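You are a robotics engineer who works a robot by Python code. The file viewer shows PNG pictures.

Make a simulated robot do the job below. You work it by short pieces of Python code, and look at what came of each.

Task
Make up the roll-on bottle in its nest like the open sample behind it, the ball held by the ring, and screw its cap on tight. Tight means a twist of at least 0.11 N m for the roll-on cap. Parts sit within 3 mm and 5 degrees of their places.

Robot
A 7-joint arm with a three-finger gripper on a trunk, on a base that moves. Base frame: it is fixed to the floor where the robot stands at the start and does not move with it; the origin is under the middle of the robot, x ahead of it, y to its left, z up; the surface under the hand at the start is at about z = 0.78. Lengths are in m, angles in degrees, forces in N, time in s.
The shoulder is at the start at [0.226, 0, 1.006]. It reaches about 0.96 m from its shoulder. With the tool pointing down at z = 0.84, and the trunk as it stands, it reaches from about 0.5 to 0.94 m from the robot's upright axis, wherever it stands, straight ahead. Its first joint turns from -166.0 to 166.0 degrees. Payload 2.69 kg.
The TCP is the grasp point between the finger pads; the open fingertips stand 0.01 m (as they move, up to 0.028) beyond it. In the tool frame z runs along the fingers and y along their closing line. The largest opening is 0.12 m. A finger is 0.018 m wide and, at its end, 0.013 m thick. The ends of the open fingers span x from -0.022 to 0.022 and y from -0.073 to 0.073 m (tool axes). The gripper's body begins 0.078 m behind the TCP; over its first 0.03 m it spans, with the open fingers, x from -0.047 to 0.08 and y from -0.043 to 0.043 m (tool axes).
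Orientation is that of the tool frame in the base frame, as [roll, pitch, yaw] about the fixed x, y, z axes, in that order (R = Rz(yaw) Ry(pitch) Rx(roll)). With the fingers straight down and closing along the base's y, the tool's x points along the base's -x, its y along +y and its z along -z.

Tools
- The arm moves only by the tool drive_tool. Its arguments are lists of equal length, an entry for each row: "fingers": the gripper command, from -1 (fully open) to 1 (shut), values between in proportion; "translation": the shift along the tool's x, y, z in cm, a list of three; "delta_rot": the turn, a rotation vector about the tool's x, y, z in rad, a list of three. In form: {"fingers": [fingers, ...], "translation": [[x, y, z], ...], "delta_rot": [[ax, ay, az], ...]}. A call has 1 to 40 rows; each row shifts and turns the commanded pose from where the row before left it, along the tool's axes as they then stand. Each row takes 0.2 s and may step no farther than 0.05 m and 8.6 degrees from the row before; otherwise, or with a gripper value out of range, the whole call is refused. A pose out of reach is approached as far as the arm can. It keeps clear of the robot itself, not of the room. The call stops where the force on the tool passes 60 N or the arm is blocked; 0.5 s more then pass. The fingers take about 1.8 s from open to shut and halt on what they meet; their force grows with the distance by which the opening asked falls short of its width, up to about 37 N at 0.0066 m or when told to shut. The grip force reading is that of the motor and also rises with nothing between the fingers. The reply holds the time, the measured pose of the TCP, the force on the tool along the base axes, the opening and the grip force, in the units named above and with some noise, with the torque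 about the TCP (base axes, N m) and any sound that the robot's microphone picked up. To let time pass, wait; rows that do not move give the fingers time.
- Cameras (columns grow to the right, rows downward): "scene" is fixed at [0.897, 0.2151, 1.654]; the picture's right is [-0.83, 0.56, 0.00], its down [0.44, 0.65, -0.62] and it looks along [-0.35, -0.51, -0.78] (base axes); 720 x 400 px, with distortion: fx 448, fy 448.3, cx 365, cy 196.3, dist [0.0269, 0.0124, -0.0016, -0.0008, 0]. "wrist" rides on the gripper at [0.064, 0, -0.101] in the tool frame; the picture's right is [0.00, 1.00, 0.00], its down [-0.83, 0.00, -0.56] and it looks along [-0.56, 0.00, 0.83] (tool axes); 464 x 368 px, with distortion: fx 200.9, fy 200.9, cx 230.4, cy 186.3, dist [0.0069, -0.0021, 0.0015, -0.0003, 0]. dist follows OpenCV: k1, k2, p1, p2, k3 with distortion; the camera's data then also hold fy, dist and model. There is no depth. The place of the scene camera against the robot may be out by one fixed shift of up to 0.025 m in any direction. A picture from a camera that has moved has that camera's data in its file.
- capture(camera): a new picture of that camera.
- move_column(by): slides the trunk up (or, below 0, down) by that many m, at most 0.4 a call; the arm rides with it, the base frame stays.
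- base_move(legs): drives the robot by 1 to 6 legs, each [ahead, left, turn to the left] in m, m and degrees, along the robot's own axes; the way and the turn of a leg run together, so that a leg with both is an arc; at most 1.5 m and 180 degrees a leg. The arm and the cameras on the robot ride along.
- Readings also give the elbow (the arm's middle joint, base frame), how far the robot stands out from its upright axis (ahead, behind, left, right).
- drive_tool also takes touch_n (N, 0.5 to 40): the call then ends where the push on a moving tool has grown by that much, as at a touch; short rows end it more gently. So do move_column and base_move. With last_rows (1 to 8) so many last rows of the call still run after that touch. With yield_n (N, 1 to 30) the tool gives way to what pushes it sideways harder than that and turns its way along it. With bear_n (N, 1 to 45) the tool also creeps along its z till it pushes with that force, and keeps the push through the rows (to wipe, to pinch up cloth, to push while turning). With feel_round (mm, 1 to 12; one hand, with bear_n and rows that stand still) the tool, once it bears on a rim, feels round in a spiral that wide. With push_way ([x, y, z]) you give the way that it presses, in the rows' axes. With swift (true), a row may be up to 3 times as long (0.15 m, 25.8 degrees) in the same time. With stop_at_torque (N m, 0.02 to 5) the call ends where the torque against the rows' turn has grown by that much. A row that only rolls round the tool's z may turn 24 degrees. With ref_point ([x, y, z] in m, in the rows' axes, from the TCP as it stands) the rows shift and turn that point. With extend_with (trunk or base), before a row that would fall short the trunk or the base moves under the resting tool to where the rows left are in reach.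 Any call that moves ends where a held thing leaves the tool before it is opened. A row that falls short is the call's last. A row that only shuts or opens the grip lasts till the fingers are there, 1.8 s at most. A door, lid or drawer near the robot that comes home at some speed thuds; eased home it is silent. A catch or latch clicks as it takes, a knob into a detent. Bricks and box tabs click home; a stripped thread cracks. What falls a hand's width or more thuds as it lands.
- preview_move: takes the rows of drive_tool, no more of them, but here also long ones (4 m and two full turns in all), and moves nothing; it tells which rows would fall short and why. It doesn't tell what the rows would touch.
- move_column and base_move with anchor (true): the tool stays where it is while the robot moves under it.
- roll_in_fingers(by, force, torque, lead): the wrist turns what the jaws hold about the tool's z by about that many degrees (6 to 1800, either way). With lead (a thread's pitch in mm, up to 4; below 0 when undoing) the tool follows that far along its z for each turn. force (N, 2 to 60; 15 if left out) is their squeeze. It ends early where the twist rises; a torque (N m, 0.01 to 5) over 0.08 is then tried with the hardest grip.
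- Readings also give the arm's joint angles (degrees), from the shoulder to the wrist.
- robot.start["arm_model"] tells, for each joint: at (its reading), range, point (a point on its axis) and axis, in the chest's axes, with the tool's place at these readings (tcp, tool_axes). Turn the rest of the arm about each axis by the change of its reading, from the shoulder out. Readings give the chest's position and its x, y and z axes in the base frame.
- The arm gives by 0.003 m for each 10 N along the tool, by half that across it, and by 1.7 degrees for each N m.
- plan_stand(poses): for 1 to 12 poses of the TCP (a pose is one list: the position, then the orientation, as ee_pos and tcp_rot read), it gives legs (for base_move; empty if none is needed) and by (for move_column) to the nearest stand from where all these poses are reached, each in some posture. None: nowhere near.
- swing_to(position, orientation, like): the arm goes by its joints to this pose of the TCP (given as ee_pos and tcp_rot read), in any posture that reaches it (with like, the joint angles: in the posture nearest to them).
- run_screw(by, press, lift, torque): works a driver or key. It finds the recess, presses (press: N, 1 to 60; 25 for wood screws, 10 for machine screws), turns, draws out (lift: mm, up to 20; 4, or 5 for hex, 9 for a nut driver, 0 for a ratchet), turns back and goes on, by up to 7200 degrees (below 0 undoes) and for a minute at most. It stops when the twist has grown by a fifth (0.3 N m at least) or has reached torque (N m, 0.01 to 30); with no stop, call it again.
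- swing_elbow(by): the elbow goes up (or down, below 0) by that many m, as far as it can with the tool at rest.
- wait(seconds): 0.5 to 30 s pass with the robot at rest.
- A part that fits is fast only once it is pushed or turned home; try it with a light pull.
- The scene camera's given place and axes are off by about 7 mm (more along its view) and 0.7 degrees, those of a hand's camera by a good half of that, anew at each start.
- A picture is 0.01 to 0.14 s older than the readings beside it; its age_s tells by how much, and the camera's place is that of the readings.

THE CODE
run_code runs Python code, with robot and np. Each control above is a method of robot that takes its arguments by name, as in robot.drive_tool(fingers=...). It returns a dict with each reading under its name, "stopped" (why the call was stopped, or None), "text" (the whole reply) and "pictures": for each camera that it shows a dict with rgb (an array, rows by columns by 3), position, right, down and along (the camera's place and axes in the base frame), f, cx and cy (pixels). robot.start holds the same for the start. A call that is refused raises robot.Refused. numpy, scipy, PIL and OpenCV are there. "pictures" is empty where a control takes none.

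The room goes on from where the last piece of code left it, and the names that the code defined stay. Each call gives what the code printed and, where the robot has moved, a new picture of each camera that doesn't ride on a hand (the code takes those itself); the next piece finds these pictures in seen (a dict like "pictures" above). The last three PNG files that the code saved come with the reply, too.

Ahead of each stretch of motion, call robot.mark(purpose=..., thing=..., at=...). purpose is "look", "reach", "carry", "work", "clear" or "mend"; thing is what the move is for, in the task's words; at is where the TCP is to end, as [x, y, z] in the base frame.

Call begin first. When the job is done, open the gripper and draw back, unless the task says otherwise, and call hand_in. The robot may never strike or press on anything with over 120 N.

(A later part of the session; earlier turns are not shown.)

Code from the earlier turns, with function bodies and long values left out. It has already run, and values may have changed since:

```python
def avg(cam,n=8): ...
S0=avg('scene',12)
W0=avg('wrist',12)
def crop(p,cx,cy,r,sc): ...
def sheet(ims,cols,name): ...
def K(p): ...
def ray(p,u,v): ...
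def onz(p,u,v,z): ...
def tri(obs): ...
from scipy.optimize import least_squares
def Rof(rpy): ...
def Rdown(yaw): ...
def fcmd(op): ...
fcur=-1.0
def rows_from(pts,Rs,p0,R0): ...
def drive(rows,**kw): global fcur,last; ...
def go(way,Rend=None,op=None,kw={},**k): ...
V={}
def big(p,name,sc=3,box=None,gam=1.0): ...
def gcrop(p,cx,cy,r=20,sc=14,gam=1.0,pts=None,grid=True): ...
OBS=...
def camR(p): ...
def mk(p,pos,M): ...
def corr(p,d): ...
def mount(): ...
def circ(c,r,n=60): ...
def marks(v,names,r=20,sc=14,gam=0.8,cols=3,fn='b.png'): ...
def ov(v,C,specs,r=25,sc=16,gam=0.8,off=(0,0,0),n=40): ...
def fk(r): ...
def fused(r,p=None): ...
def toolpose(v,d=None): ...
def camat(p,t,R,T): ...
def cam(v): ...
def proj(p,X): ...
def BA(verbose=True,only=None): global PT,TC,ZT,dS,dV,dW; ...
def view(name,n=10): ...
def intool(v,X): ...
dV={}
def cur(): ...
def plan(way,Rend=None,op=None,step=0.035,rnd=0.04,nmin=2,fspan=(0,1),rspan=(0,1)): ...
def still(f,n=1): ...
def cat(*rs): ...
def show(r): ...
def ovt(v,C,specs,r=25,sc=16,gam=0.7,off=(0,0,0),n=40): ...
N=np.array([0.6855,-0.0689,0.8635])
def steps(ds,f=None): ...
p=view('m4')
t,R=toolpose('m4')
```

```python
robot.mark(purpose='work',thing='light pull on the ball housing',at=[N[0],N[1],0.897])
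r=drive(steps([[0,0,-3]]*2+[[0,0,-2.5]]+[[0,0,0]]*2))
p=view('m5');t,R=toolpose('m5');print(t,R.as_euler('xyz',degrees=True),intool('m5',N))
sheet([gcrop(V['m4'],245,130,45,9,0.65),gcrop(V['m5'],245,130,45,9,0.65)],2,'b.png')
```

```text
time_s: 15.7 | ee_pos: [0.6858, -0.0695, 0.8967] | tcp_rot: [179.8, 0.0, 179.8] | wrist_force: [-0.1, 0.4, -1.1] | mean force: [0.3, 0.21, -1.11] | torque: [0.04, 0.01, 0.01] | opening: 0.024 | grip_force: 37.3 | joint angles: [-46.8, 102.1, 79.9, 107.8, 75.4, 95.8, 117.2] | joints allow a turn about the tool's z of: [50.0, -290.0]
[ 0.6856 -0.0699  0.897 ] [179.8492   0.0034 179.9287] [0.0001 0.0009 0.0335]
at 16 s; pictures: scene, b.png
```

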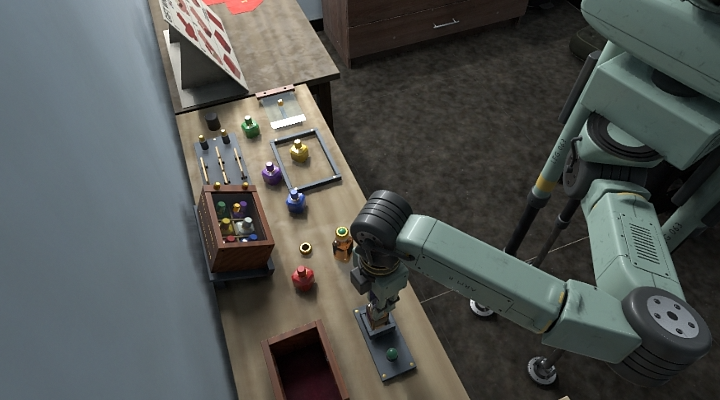

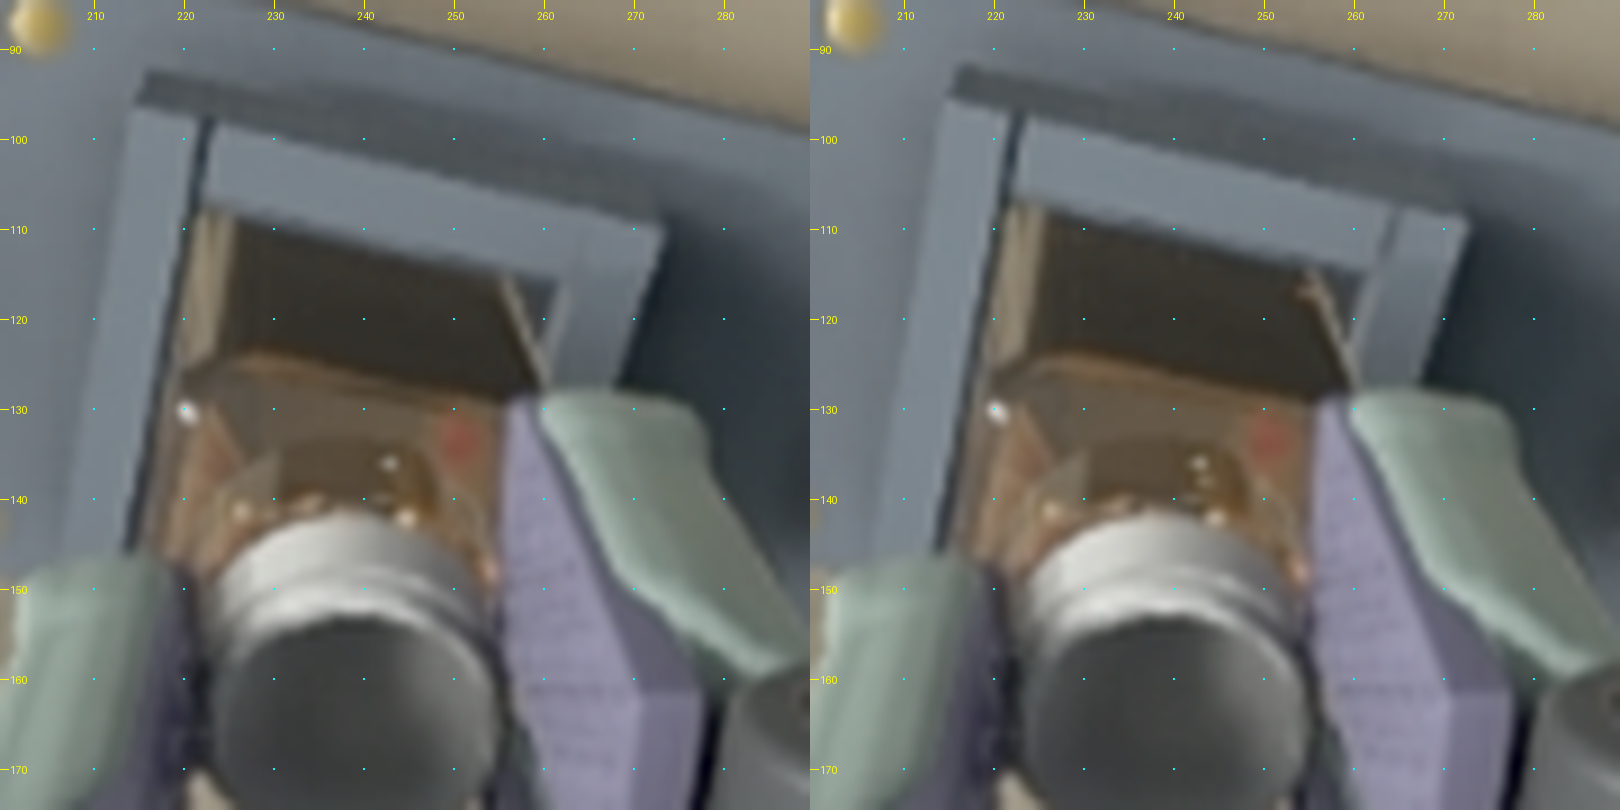

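```python
robot.mark(purpose='clear',thing='ball housing',at=[N[0],N[1],0.8945])
drive(cat(steps([[0,0,2.8],[0,0,0]]),still(fcmd(0.038))))
p=view('m6')
B=PT['ball']
robot.mark(purpose='reach',thing='ball',at=[B[0],B[1],0.8245])
t,_=cur()
go([[t[0],t[1],0.925],[B[0],B[1],0.925],[B[0],B[1],0.848]],Rdown(180),0.035,step=0.03,rnd=0.018)
p=view('b1');t,R=toolpose('b1');print(t,R.as_euler('xyz',degrees=True),intool('b1',B))
big(p,'a.png',3,None,0.8)
marks('b1',['ns1','ns3','ns4','ball','k1','k2'],r=20,sc=14,cols=3,fn='b.png')
big(V['m6'],'c.png',8,(180,85,320,205),0.65)
```

```text
time_s: 16.8 | ee_pos: [0.686, -0.07, 0.8939] | tcp_rot: [179.8, 0.0, 179.8] | wrist_force: [-0.7, 0.8, 0.5] | mean force: [-0.01, -0.06, 0.17] | torque: [-0.04, 0.03, 0.0] | opening: 0.0382 | grip_force: 0.1 | joint angles: [-46.8, 101.9, 80.2, 107.9, 75.7, 95.6, 117.2] | joints allow a turn about the tool's z of: [50.0, -290.0]
time_s: 19.0 | ee_pos: [0.7011, -0.0008, 0.848] | tcp_rot: [179.9, 0.0, 179.9] | wrist_force: [0.4, 0.0, 0.5] | torque: [-0.02, -0.03, 0.04] | opening: 0.0346 | grip_force: 0.0 | joint angles: [-54.5, 97.1, 83.7, 107.9, 81.4, 93.8, 125.9] | joints allow a turn about the tool's z of: [40.0, -300.0]
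[0.7013 0.0002 0.8476] [179.8765  -0.0068 179.9904] [ 0.0011 -0.0009  0.0471]
ns1 [93.7 71.9]
ns3 [278.7 115.6]
ns4 [257.9 175.1]
ball [236.  147.1]
k1 [97.5 82.7]
k2 [182.3 101.4]
at 19 s; pictures: scene, a.png, b.png, c.png
```

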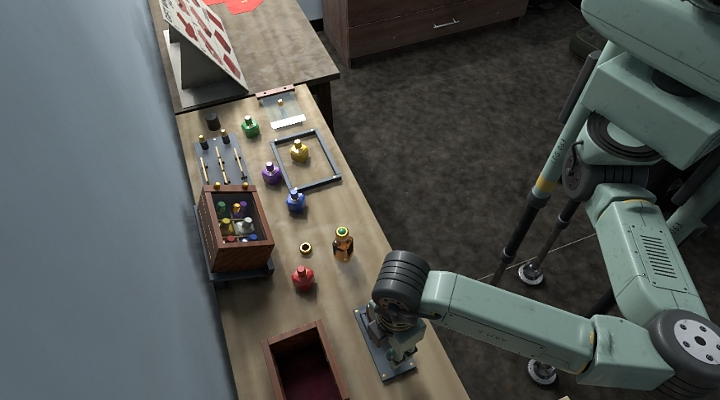

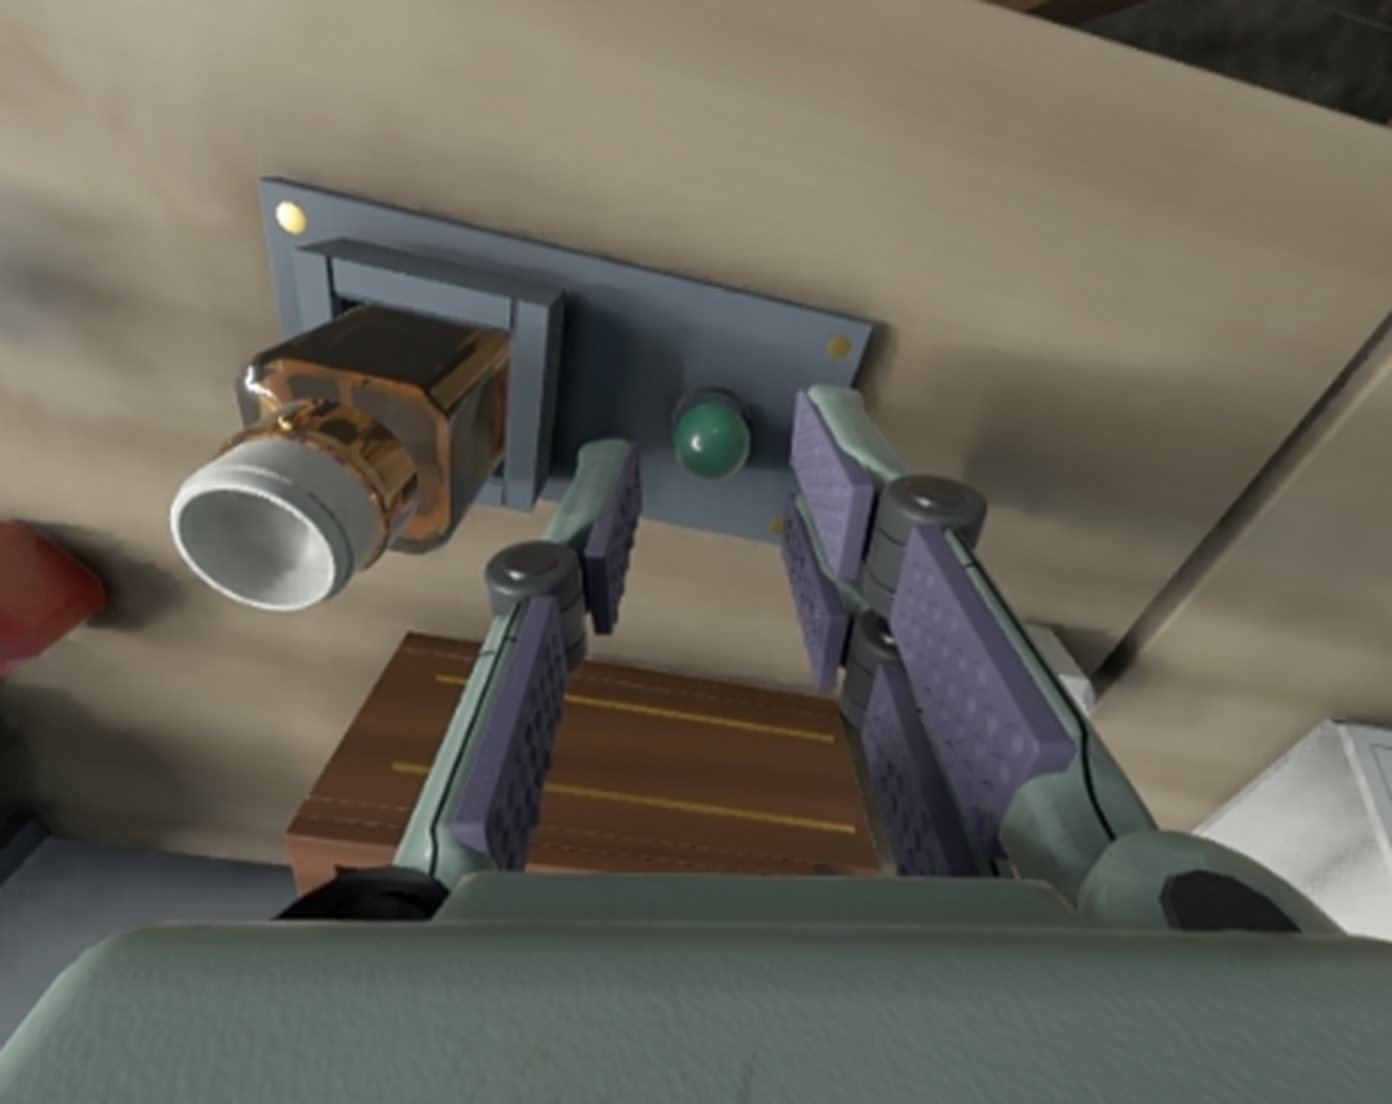

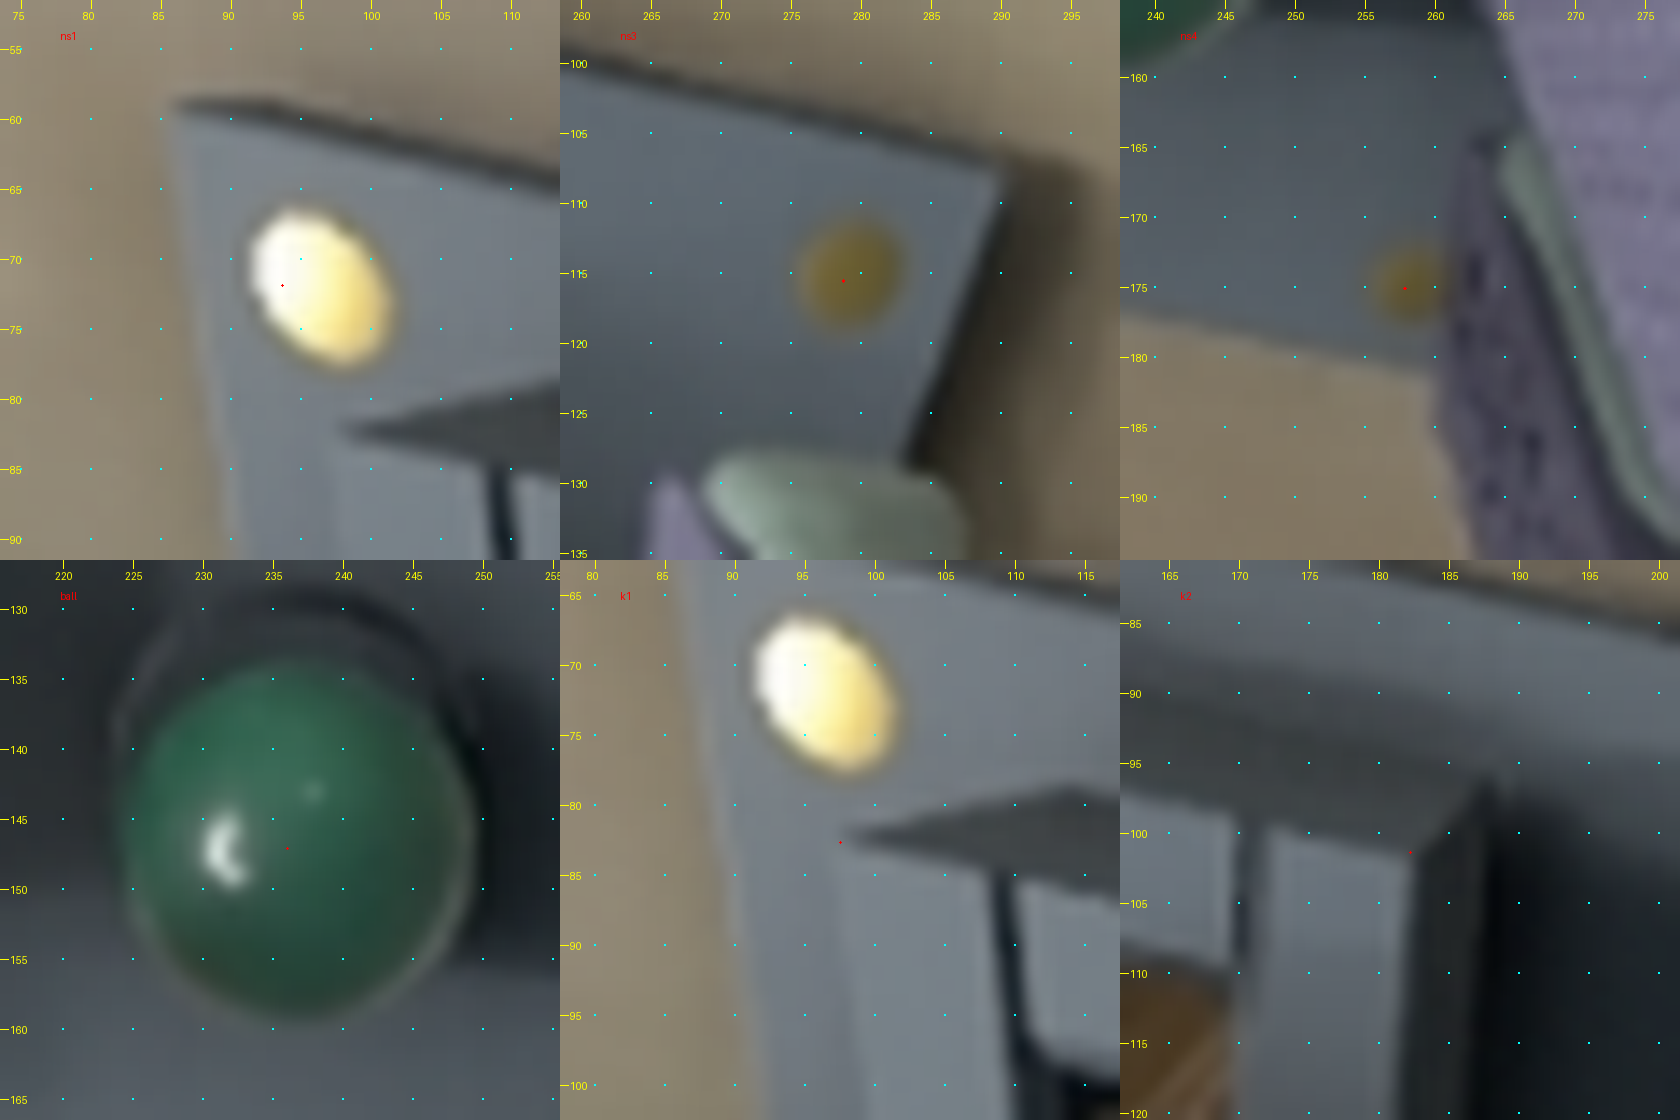

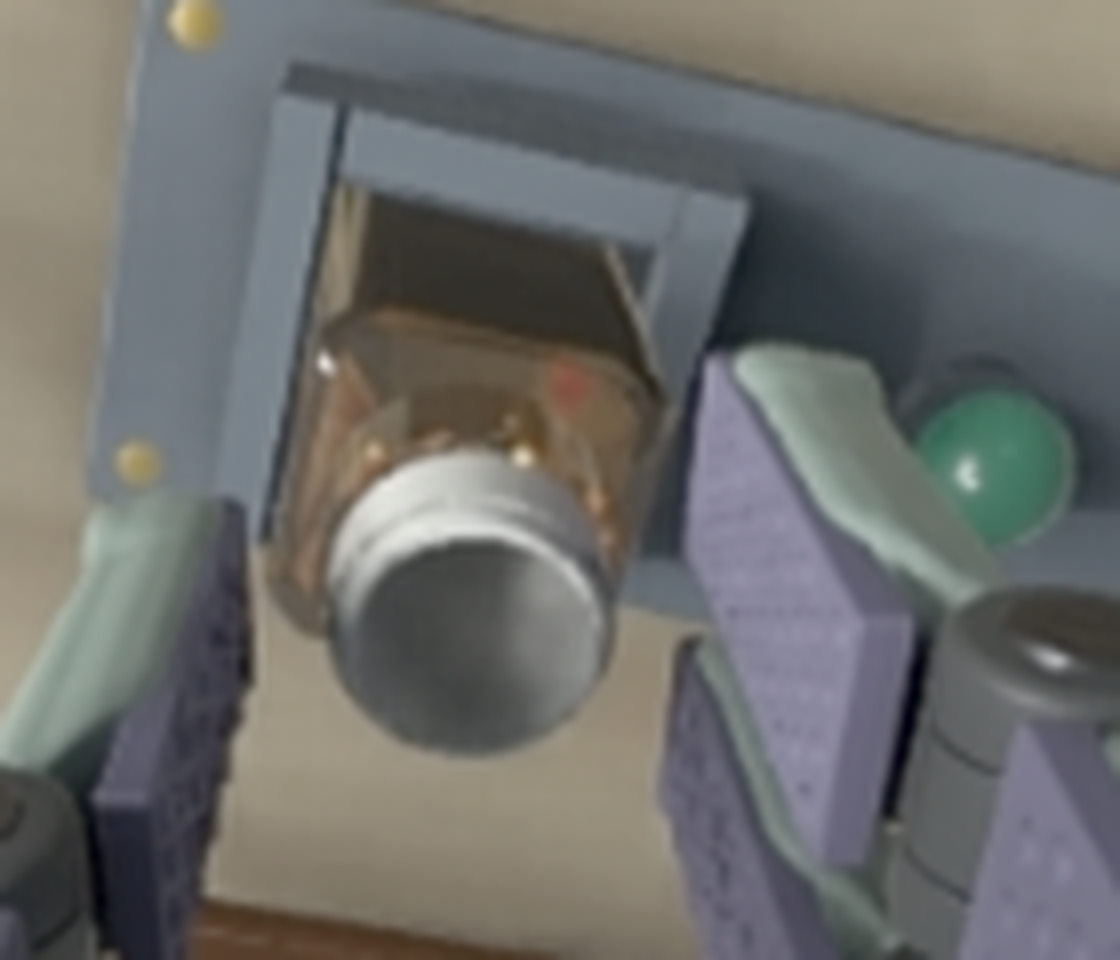

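```python
from scipy.ndimage import map_coordinates, gaussian_filter
def blob(v,uv,r=7):
    a=V[v]['rgb'].astype(float);u0,v0=int(round(uv[0])),int(round(uv[1]))
    w=a[v0-r:v0+r+1,u0-r:u0+r+1];s=w[...,0]-w[...,2]
    yy,xx=np.mgrid[-r:r+1,-r:r+1];mask=(xx**2+yy**2<=r*r)
    bg=np.median(s[(xx**2+yy**2>(r-1.5)**2)&mask]);s=s-bg;s[w[...,2]>190]=s.max()
    m=np.clip(s/(0.5*np.percentile(s[mask],95)),0,1);m[m<0.3]=0;m*=mask
    return (u0+(m*xx).sum()/m.sum(),v0+(m*yy).sum()/m.sum())
for n,uv in {'ns1':(96.5,72.1),'ns3':(279.3,115.2),'ns4':(258.4,174.7),'ball':(236.8,146.7),'k1':(96.9,82.3),'k2':(182.4,101.7),'nc1':(85.4,59.0)}.items(): OBS[n]['b1']=uv
for n in ('ns1','ns2'):
    uv=proj(cam('m6'),PT[n])[0];OBS[n]['m6']=blob('m6',uv,5);print(n,uv,OBS[n]['m6'])
BA(only=['ns1','ns2','ns3','ns4','k1','k2','ball','ring','samp','hous','nc1'])
def edges(c,C,r,sign=0,w=0.0012,n=72,arc=None,ch=None):
    a=c['rgb'].astype(float);g=a.mean(2) if ch is None else a@np.array(ch)
    out=[]
    for th in np.linspace(0,2*np.pi,n,endpoint=False):
        if arc is not None and not arc(np.degrees(th)): continue
        rr=r+np.linspace(-w,w,41);P=np.array(C)+np.stack([rr*np.cos(th),rr*np.sin(th),0*rr],1);uv=proj(c,P)
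        pr=map_coordinates(g,[uv[:,1],uv[:,0]],order=3);d=np.gradient(pr);d=np.abs(d) if sign==0 else d*sign
        k=np.argmax(d)
        if 2<k<38 and d[k]>0.25: out.append(uv[k])
    return np.array(out)
def fitcirc(cs,C,r,fix_r=False,fix_z=False,it=3,**kw):
    C=np.array(C,float)
    for _ in range(it):
        E=[(c,edges(c,C,r,**kw)) for c in cs]
        O=np.concatenate([[ray(c,*uv)[0] for uv in e] for c,e in E]);D=np.concatenate([[ray(c,*uv)[1] for uv in e] for c,e in E])
        def res(x):
            P=O+D*((x[2]-O[:,2])/D[:,2])[:,None]
            return np.r_[(np.linalg.norm(P[:,:2]-x[:2],axis=1)-x[3])*1e4,(x[3]-r)*(1e8 if fix_r else 0),(x[2]-C[2])*(1e8 if fix_z else 0)]
        s=least_squares(res,np.r_[C,r],loss='soft_l1',x_scale=1e-3);C=s.x[:3];r=s.x[3]
    return C,r,np.median(np.abs(s.fun))/10,len(O)
T0=np.array([0.6858,-0.0692,0.876])
T1=fitcirc([cam('b1'),cam('m6')],T0,0.0103,sign=1);print(T1)
print(fitcirc([cam('h1'),cam('h2')],PT['hous'],T1[1],fix_r=True,sign=1))
TOP=T1[0]
sheet([ov('b1',TOP,[(0,T1[1]),(-0.012,0.0125)],48,8,0.8,off=(0,0,-0.008),n=60),ov('m6',TOP,[(0,T1[1]),(-0.012,0.0125)],24,16,0.8,off=(0,0,-0.004))],2,'a.png')
print(intool('b1',PT['ball']))
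```

```text
ns1 [203.8462  87.103 ] (np.float64(203.86921369689284), np.float64(87.12888395688016))
ns2 [196.873 142.659] (np.float64(196.78346143652266), np.float64(142.60429366551816))
cost 25.120136673407174 dW [-0.0049  0.0012  0.0003 -0.0052 -0.005  -0.0033] sd [0.0002 0.0005 0.0008 0.0024 0.0017 0.0013] 
dS [-0.0063  0.0033  0.0142 -0.0121 -0.0019  0.0018] 
pad [0.0089 0.0131 0.0466 0.0003 0.0022] ['h1', 'h2', 'start'] [0.027  0.0286 0.01  ] cam in tool [ 0.0644 -0.0047 -0.1013] [-0.5608 -0.0024  0.828 ] [0.0054 1.     0.0066]
ns1 [ 0.6501 -0.1002  0.7877] [0.0005 0.0004 0.001 ]
ns2 [ 0.7049 -0.112   0.7874] [0.0007 0.0004 0.0015]
ns3 [0.6786 0.0325 0.7881] [0.0007 0.0006 0.0015]
ns4 [0.7326 0.0206 0.7884] [0.0008 0.0006 0.0014]
nc1 [ 0.6425 -0.105   0.787 ] [0.0005 0.0004 0.001 ]
ball [ 0.6998 -0.0005  0.8007] [0.0007 0.0005 0.0013]
ring [ 0.7164 -0.2998  0.7902] [0.0007 0.0005 0.0011]
hous [ 0.5737 -0.3124  0.7992] [0.0006 0.0004 0.0013]
samp [ 0.6546 -0.2396  0.8755] [0.0006 0.0007 0.0012]
k1 [ 0.6539 -0.0892  0.809 ] [0.0005 0.0004 0.0012]
k2 [ 0.6648 -0.0371  0.8089] [0.0006 0.0004 0.0013]
{'start': [0.1, -0.1, 0.4, -0.5, -0.1, -0.3], 'h1': [-0.2, -0.0, -0.3, -0.1, 0.2, -0.0], 'h2': [0.2, 0.1, -0.3, 0.0, -0.1, 0.2], 'm1': [-0.1, 0.3, -0.1, 0.2, 0.1, 0.1], 'm2': [0.1, -0.1, 0.0, 0.1, 0.0, 0.0], 'm6': [0.0, 0.2, -0.0, 0.1, -0.0, -0.1], 'b1': [-0.1, -0.5, 0.5, -0.3, 0.0, 0.1]}
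[('pad', 'h1', [-0.1, 1.1])]
(array([ 0.686 , -0.0697,  0.8751]), np.float64(0.010250892729932272), np.float64(0.10352720174030412), 131)
(array([ 0.5751, -0.3125,  0.7969]), np.float64(0.010250892623544623), np.float64(0.1782643529690646), 143)
[ 0.0014 -0.0003  0.0474]
at 19 s; pictures: a.png
```

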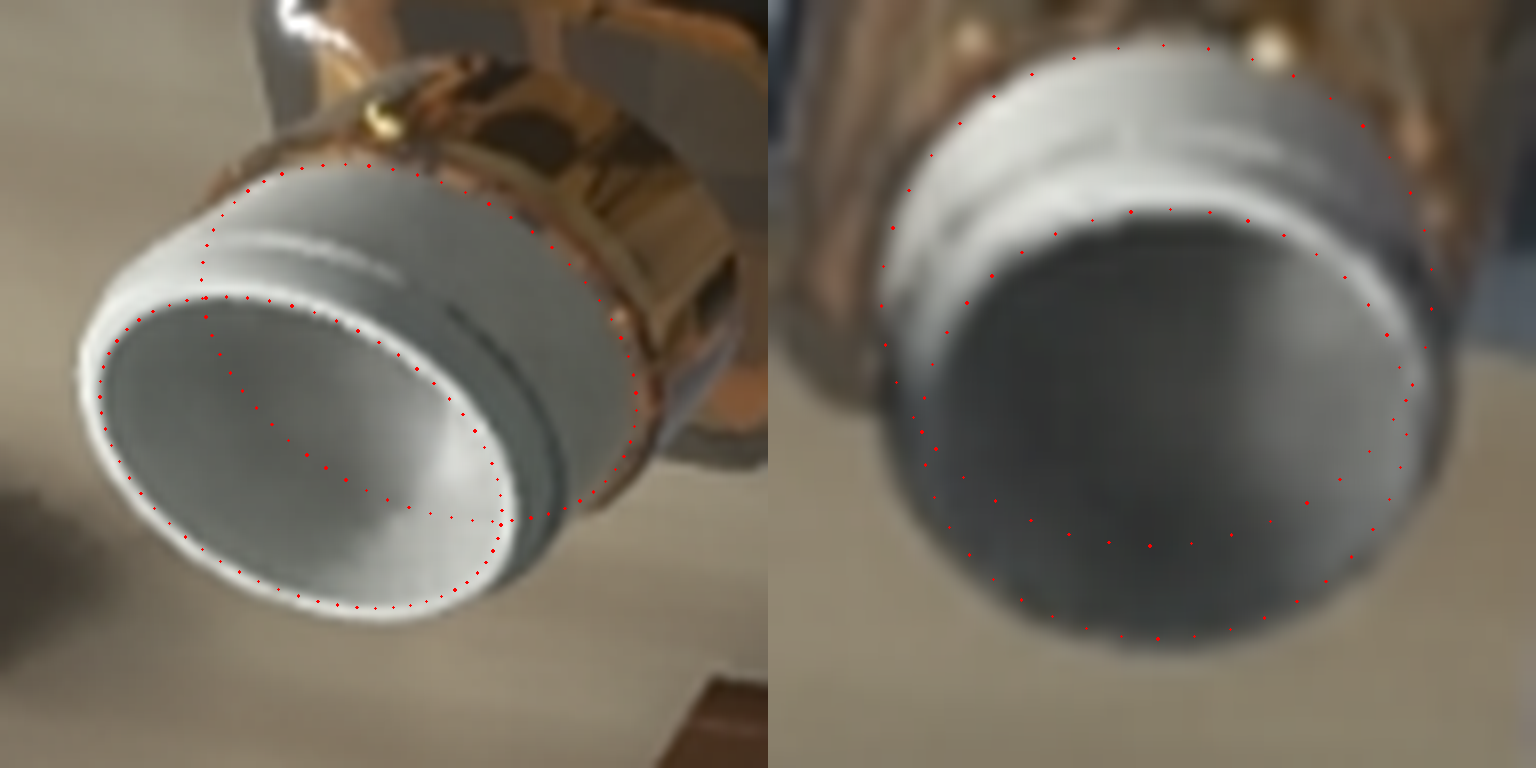

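```python
B=PT['ball']
drive(cat(plan([[B[0],B[1]-0.0004,B[2]+0.0235]],Rdown(180),0.029,step=0.012),still(fcmd(0.0155))))
p=view('b2');t,R=toolpose('b2');print(t,R.as_euler('xyz',degrees=True),intool('b2',B))
def ballov(v,C,r=0.01):
    c=dict(TC);c['rgb']=V[v]['rgb'];d=np.array(C)-c['position'];L=np.linalg.norm(d);d/=L
    a=np.cross(d,[0,1,0]);a/=np.linalg.norm(a);b=np.cross(d,a);th=np.linspace(0,6.283,30)
    P=np.array(C)+(r/np.sqrt(1-(r/L)**2))*(np.outer(np.cos(th),a)+np.outer(np.sin(th),b))
    return gcrop(c,*proj(c,np.array(C))[0],32,14,0.6,proj(c,P))
ballov('b2',intool('b2',B)).save('a.png')
```

```text
time_s: 20.6 | ee_pos: [0.6989, -0.0001, 0.8241] | tcp_rot: [-179.8, 0.1, -179.9] | wrist_force: [0.1, 2.3, -0.1] | torque: [0.04, 0.0, 0.03] | opening: 0.0193 | grip_force: 14.0 | joint angles: [-54.8, 95.3, 85.9, 108.9, 83.4, 91.9, 125.5] | joints allow a turn about the tool's z of: [40.0, -300.0]
[ 0.6991 -0.0008  0.8241] [-179.71      0.0195 -179.9445] [-0.0007  0.0004  0.0234]
at 21 s; pictures: scene, a.png
```

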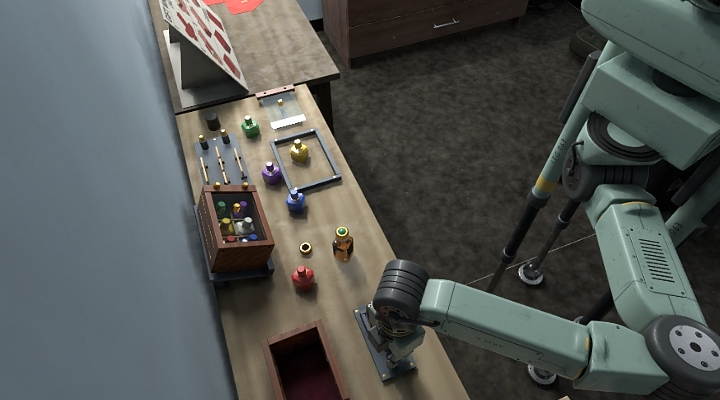

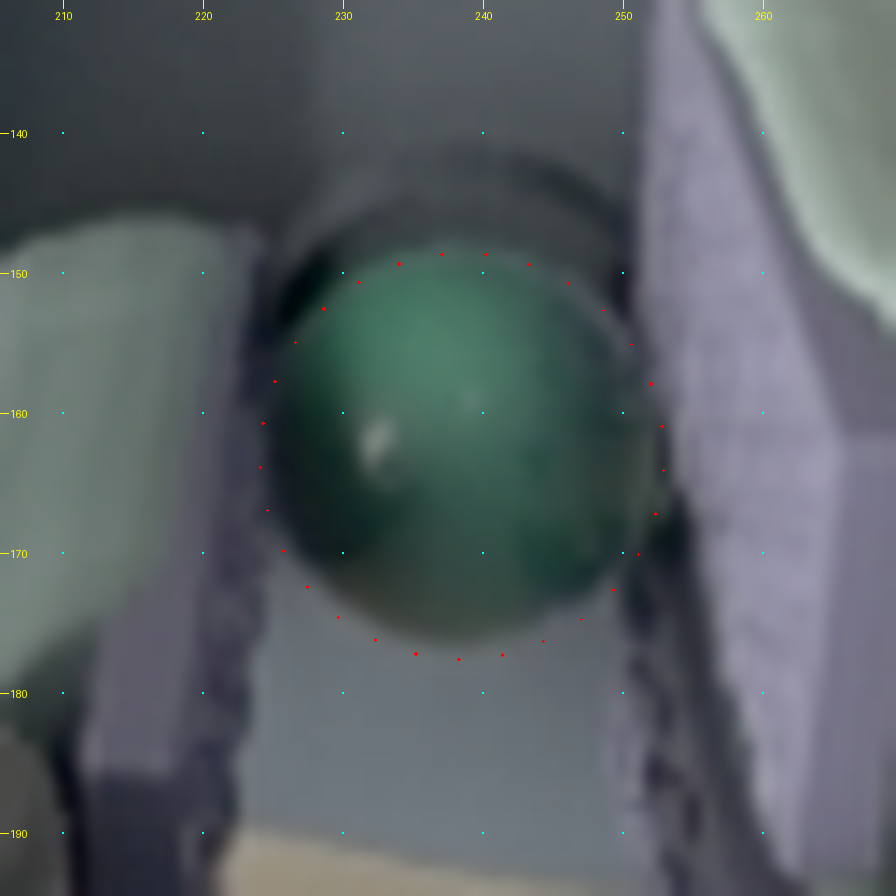

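```python
robot.mark(purpose='carry',thing='ball into the housing',at=[TOP[0],TOP[1],0.9042])
t,_=cur()
go([[t[0],t[1],0.928],[TOP[0],TOP[1]-0.0004,0.928],[TOP[0],TOP[1]-0.0004,0.912]],Rdown(180),step=0.028,rnd=0.016)
p=view('b3');t,R=toolpose('b3');print(t,R.as_euler('xyz',degrees=True),intool('b3',TOP))
def refine(v,names,r=5,sig=0.0005,rs=0.001):
    o={}
    for n in names:
        uv=proj(cam(v),PT[n])[0];b=blob(v,uv,r);o[n]=blob(v,b,r)
    def res(d):
        c=camat(V[v],*toolpose(v,d),TC)
        return np.r_[d[:3]/sig,d[3:]/rs,np.ravel([(proj(c,PT[n])[0]-o[n])/0.2 for n in o])]
    s=least_squares(res,np.zeros(6),x_scale=1e-3,loss='soft_l1');dV[v]=s.x
    print('refined',(s.x*1000).round(2),(s.fun[6:]*0.2).round(2));return o
refine('b3',['ns1','ns2','ns3']);print(intool('b3',TOP))
ballov('b3',[0,0.0004,0.0234]).save('a.png')
```

```text
time_s: 23.1 | ee_pos: [0.6858, -0.0711, 0.9125] | tcp_rot: [-179.9, -0.1, 179.8] | wrist_force: [0.3, 0.3, 0.0] | torque: [-0.05, 0.0, -0.05] | opening: 0.0193 | grip_force: 14.3 | joint angles: [-46.6, 103.0, 78.5, 106.7, 74.0, 96.9, 117.8] | joints allow a turn about the tool's z of: [50.0, -290.0]
[ 0.6859 -0.0707  0.9119] [-179.894    -0.0881  179.7743] [-0.0002  0.0011  0.0368]
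refined [ 0.52 -0.01  0.36 -0.   -0.22 -0.13] [ 0.08 -0.06 -0.13  0.14  0.02  0.03]
[0.0004 0.0011 0.0372]
at 23 s; pictures: scene, a.png
```

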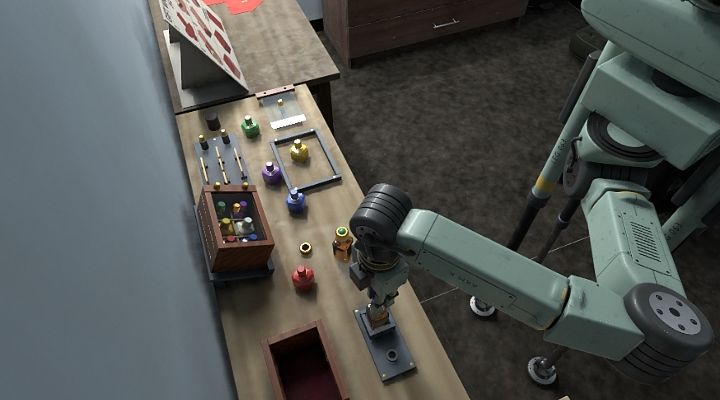

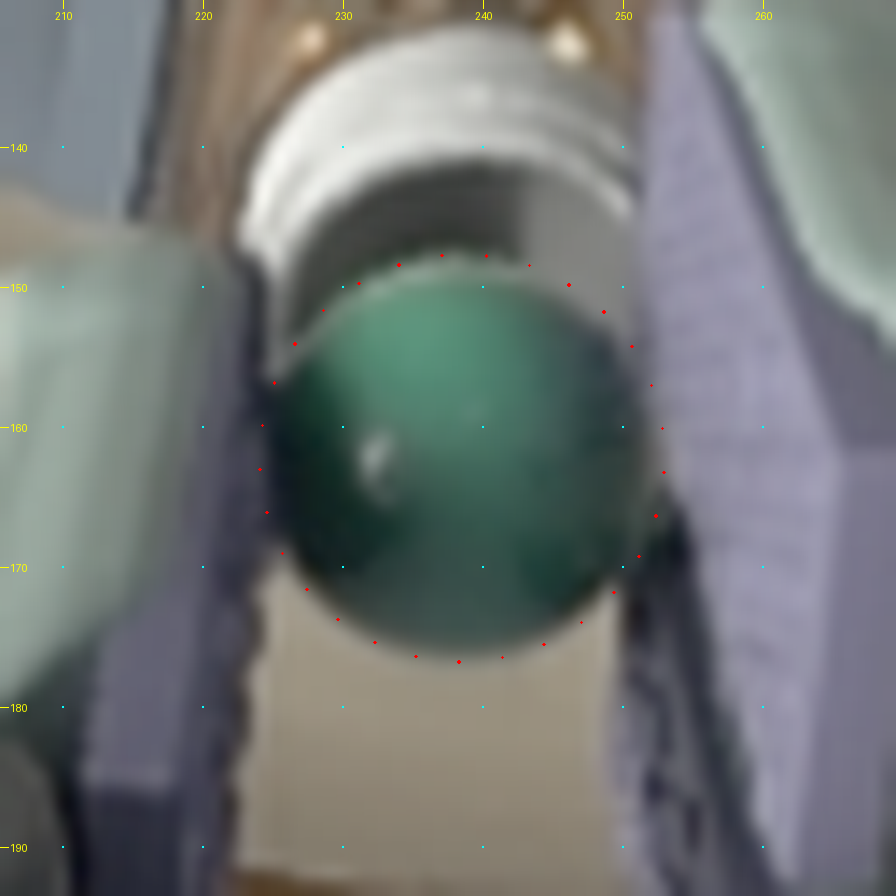

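```python
r=drive(steps([[0.3,0.5,2.5],[0.1,0.2,2.5],[0,0,2],[0,0,1.2]]),touch_n=2.5)
p=view('b4');refine('b4',['ns1','ns2','ns3']);x=intool('b4',TOP);print(x)
if x[2]<0.0305 and np.hypot(x[0],x[1]-0.0004)<0.0015:
    robot.mark(purpose='clear',thing='ball',at=toolpose('b4')[0].tolist())
    drive(cat(still(fcmd(0.03)),still(fcmd(0.03))))
    p=view('b5')
sheet([gcrop(V['b4'],238,158,30,12,0.7),gcrop(p,238,158,30,12,0.7)],2,'a.png')
```

```text
time_s: 24.1 | ee_pos: [0.685, -0.069, 0.9046] | tcp_rot: [-179.9, -0.1, 179.8] | wrist_force: [-0.4, -0.3, 1.0] | torque: [-0.02, 0.01, -0.02] | opening: 0.0193 | grip_force: 14.0 | joint angles: [-46.9, 102.4, 79.1, 107.4, 74.7, 96.3, 117.7] | joints allow a turn about the tool's z of: [50.0, -290.0]
refined [ 0.28 -0.16 -0.15 -0.25 -0.16  0.13] [ 0.05 -0.07  0.02  0.23 -0.12 -0.06]
[-0.0008 -0.0003  0.0289]
time_s: 25.1 | ee_pos: [0.6851, -0.0691, 0.9045] | tcp_rot: [-179.9, -0.1, 179.8] | wrist_force: [-1.1, 0.0, 0.1] | mean force: [-0.19, -0.18, 0.2] | torque: [-0.02, -0.02, -0.01] | opening: 0.03 | grip_force: 0.1 | joint angles: [-46.9, 102.4, 79.1, 107.4, 74.7, 96.3, 117.7] | joints allow a turn about the tool's z of: [50.0, -290.0]
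at 25 s; pictures: scene, a.png
```

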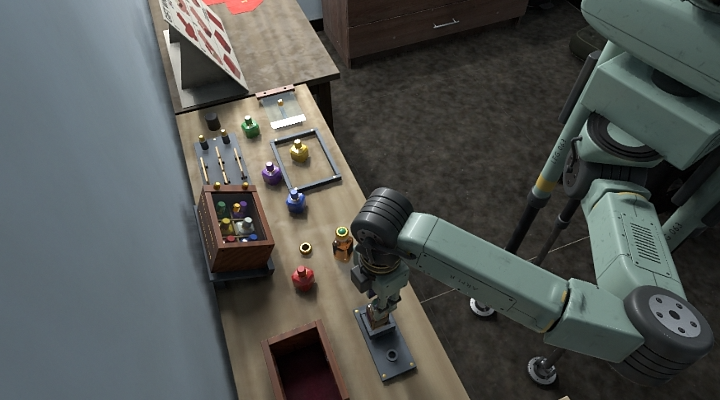

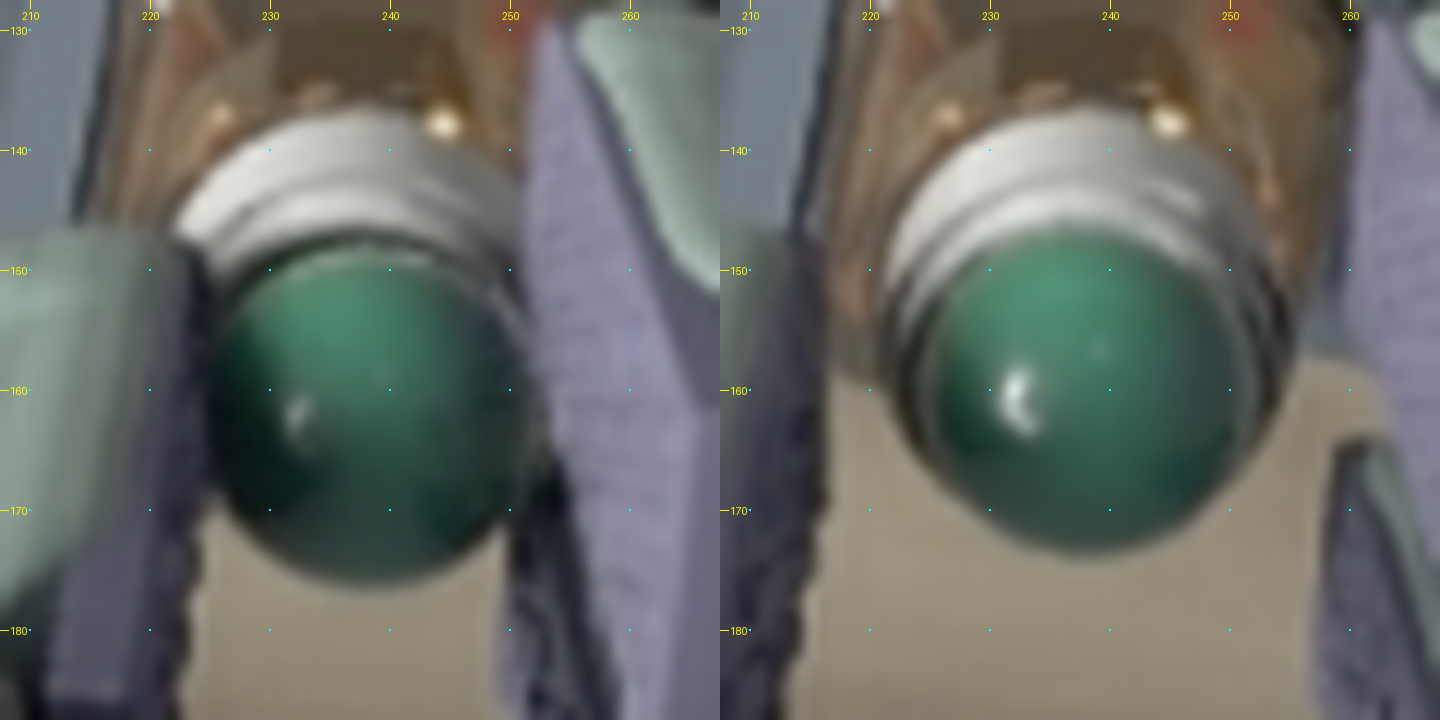

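```python
bx=tri([(cam('S'),274,241.5),(cam('m1'),59.5,229),(cam('start'),168,210)]);print(bx)
zb=bx[0][2];print(onz(cam('S'),256,185,zb),onz(cam('S'),274,268,0.81),tri([(cam('S'),274,268),(cam('m1'),103,214),(cam('h1'),243,279)]))
print(fitcirc([cam('m1'),cam('m2'),cam('h1'),cam('h2')],PT['ring'],0.008,sign=1,w=0.002))
Rg=PT['ring']
t,_=cur()
rows=plan([[t[0],t[1],0.94],[0.712,-0.18,0.94],[Rg[0],Rg[1],0.94],[Rg[0],Rg[1],0.84]],Rdown(180),0.04,step=0.04,rnd=0.04,fspan=(0.2,0.8))
print(robot.preview_move(**rows)['text'])
Sx=seen['scene'];big(Sx,'a.png',6,(300,170,470,390),0.7)
```

```text
(array([ 0.7758, -0.2895,  0.8662]), [np.float64(0.009759961680272296), np.float64(0.004802884501596057), np.float64(0.013918202433669228)])
[ 0.7433 -0.4556  0.8662] [ 0.7997 -0.279   0.81  ] (array([ 0.8027, -0.2813,  0.8117]), [np.float64(0.004147447864198277), np.float64(0.0036511710024876246), np.float64(0.003962894687031316)])
(array([ 0.7166, -0.2997,  0.7901]), np.float64(0.008271613212128917), np.float64(0.10458671607007242), 230)
every row is in reach
at 25 s; pictures: scene, a.png
```

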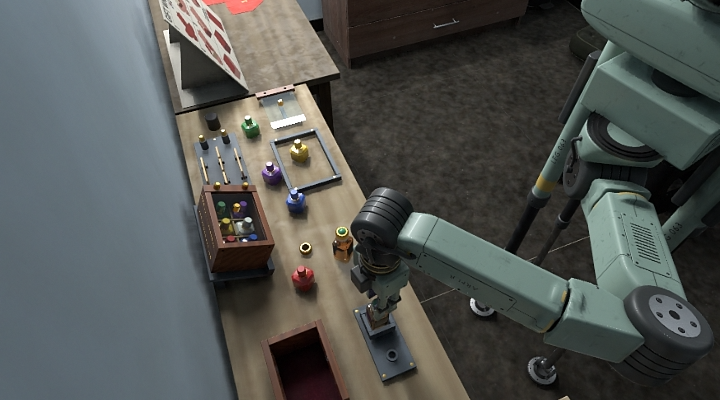

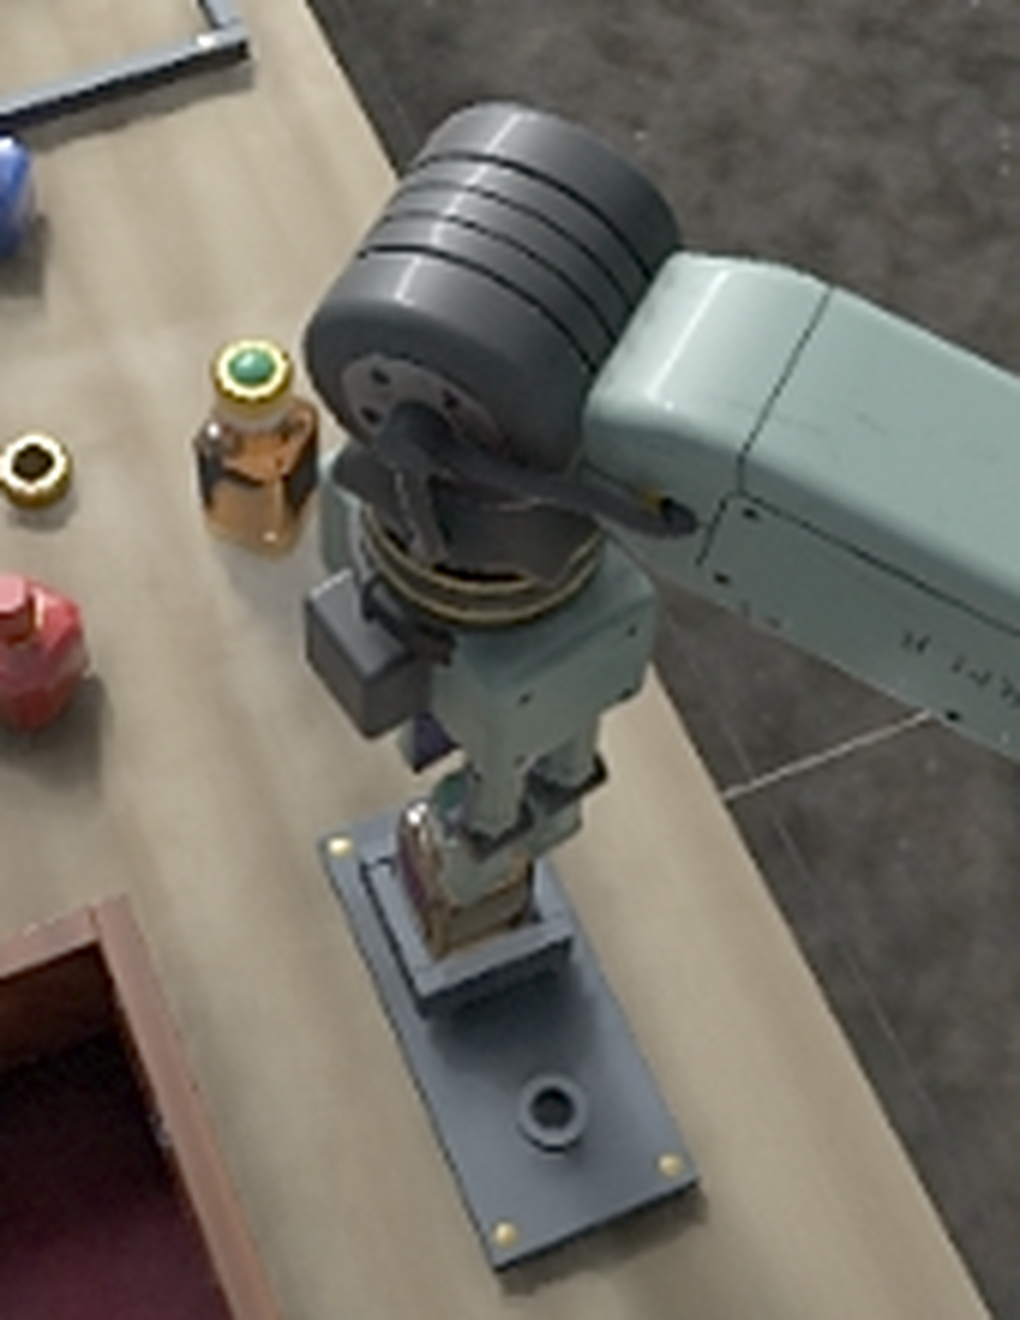

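```python
sheet([gcrop(S0,262,245,35,10,0.6),gcrop(V['m1'],75,225,35,10,0.6),gcrop(W0,160,222,35,10,0.6),gcrop(S0,235,195,35,10,0.6)],2,'a.png')
bx=tri([(cam('S'),274,243),(cam('m1'),59.5,229),(cam('start'),160.5,217)]);print(bx)
t,R=cur()
cS=cam('S');cS['rgb']=seen['scene']['rgb']
pts=[]
for z in (-0.078,-0.108,-0.14):
    for a in np.linspace(-0.043,0.043,20): pts+= [[-0.047,a,z]]
gcrop(cS,372,272,35,14,0.7,proj(cS,t+R.apply(np.array(pts)))).save('b.png')
```

```text
(array([ 0.7807, -0.295 ,  0.8679]), [np.float64(0.0009959668687774016), np.float64(0.0008028905838514262), np.float64(0.00020364976842582796)])
at 25 s; pictures: a.png, b.png
```

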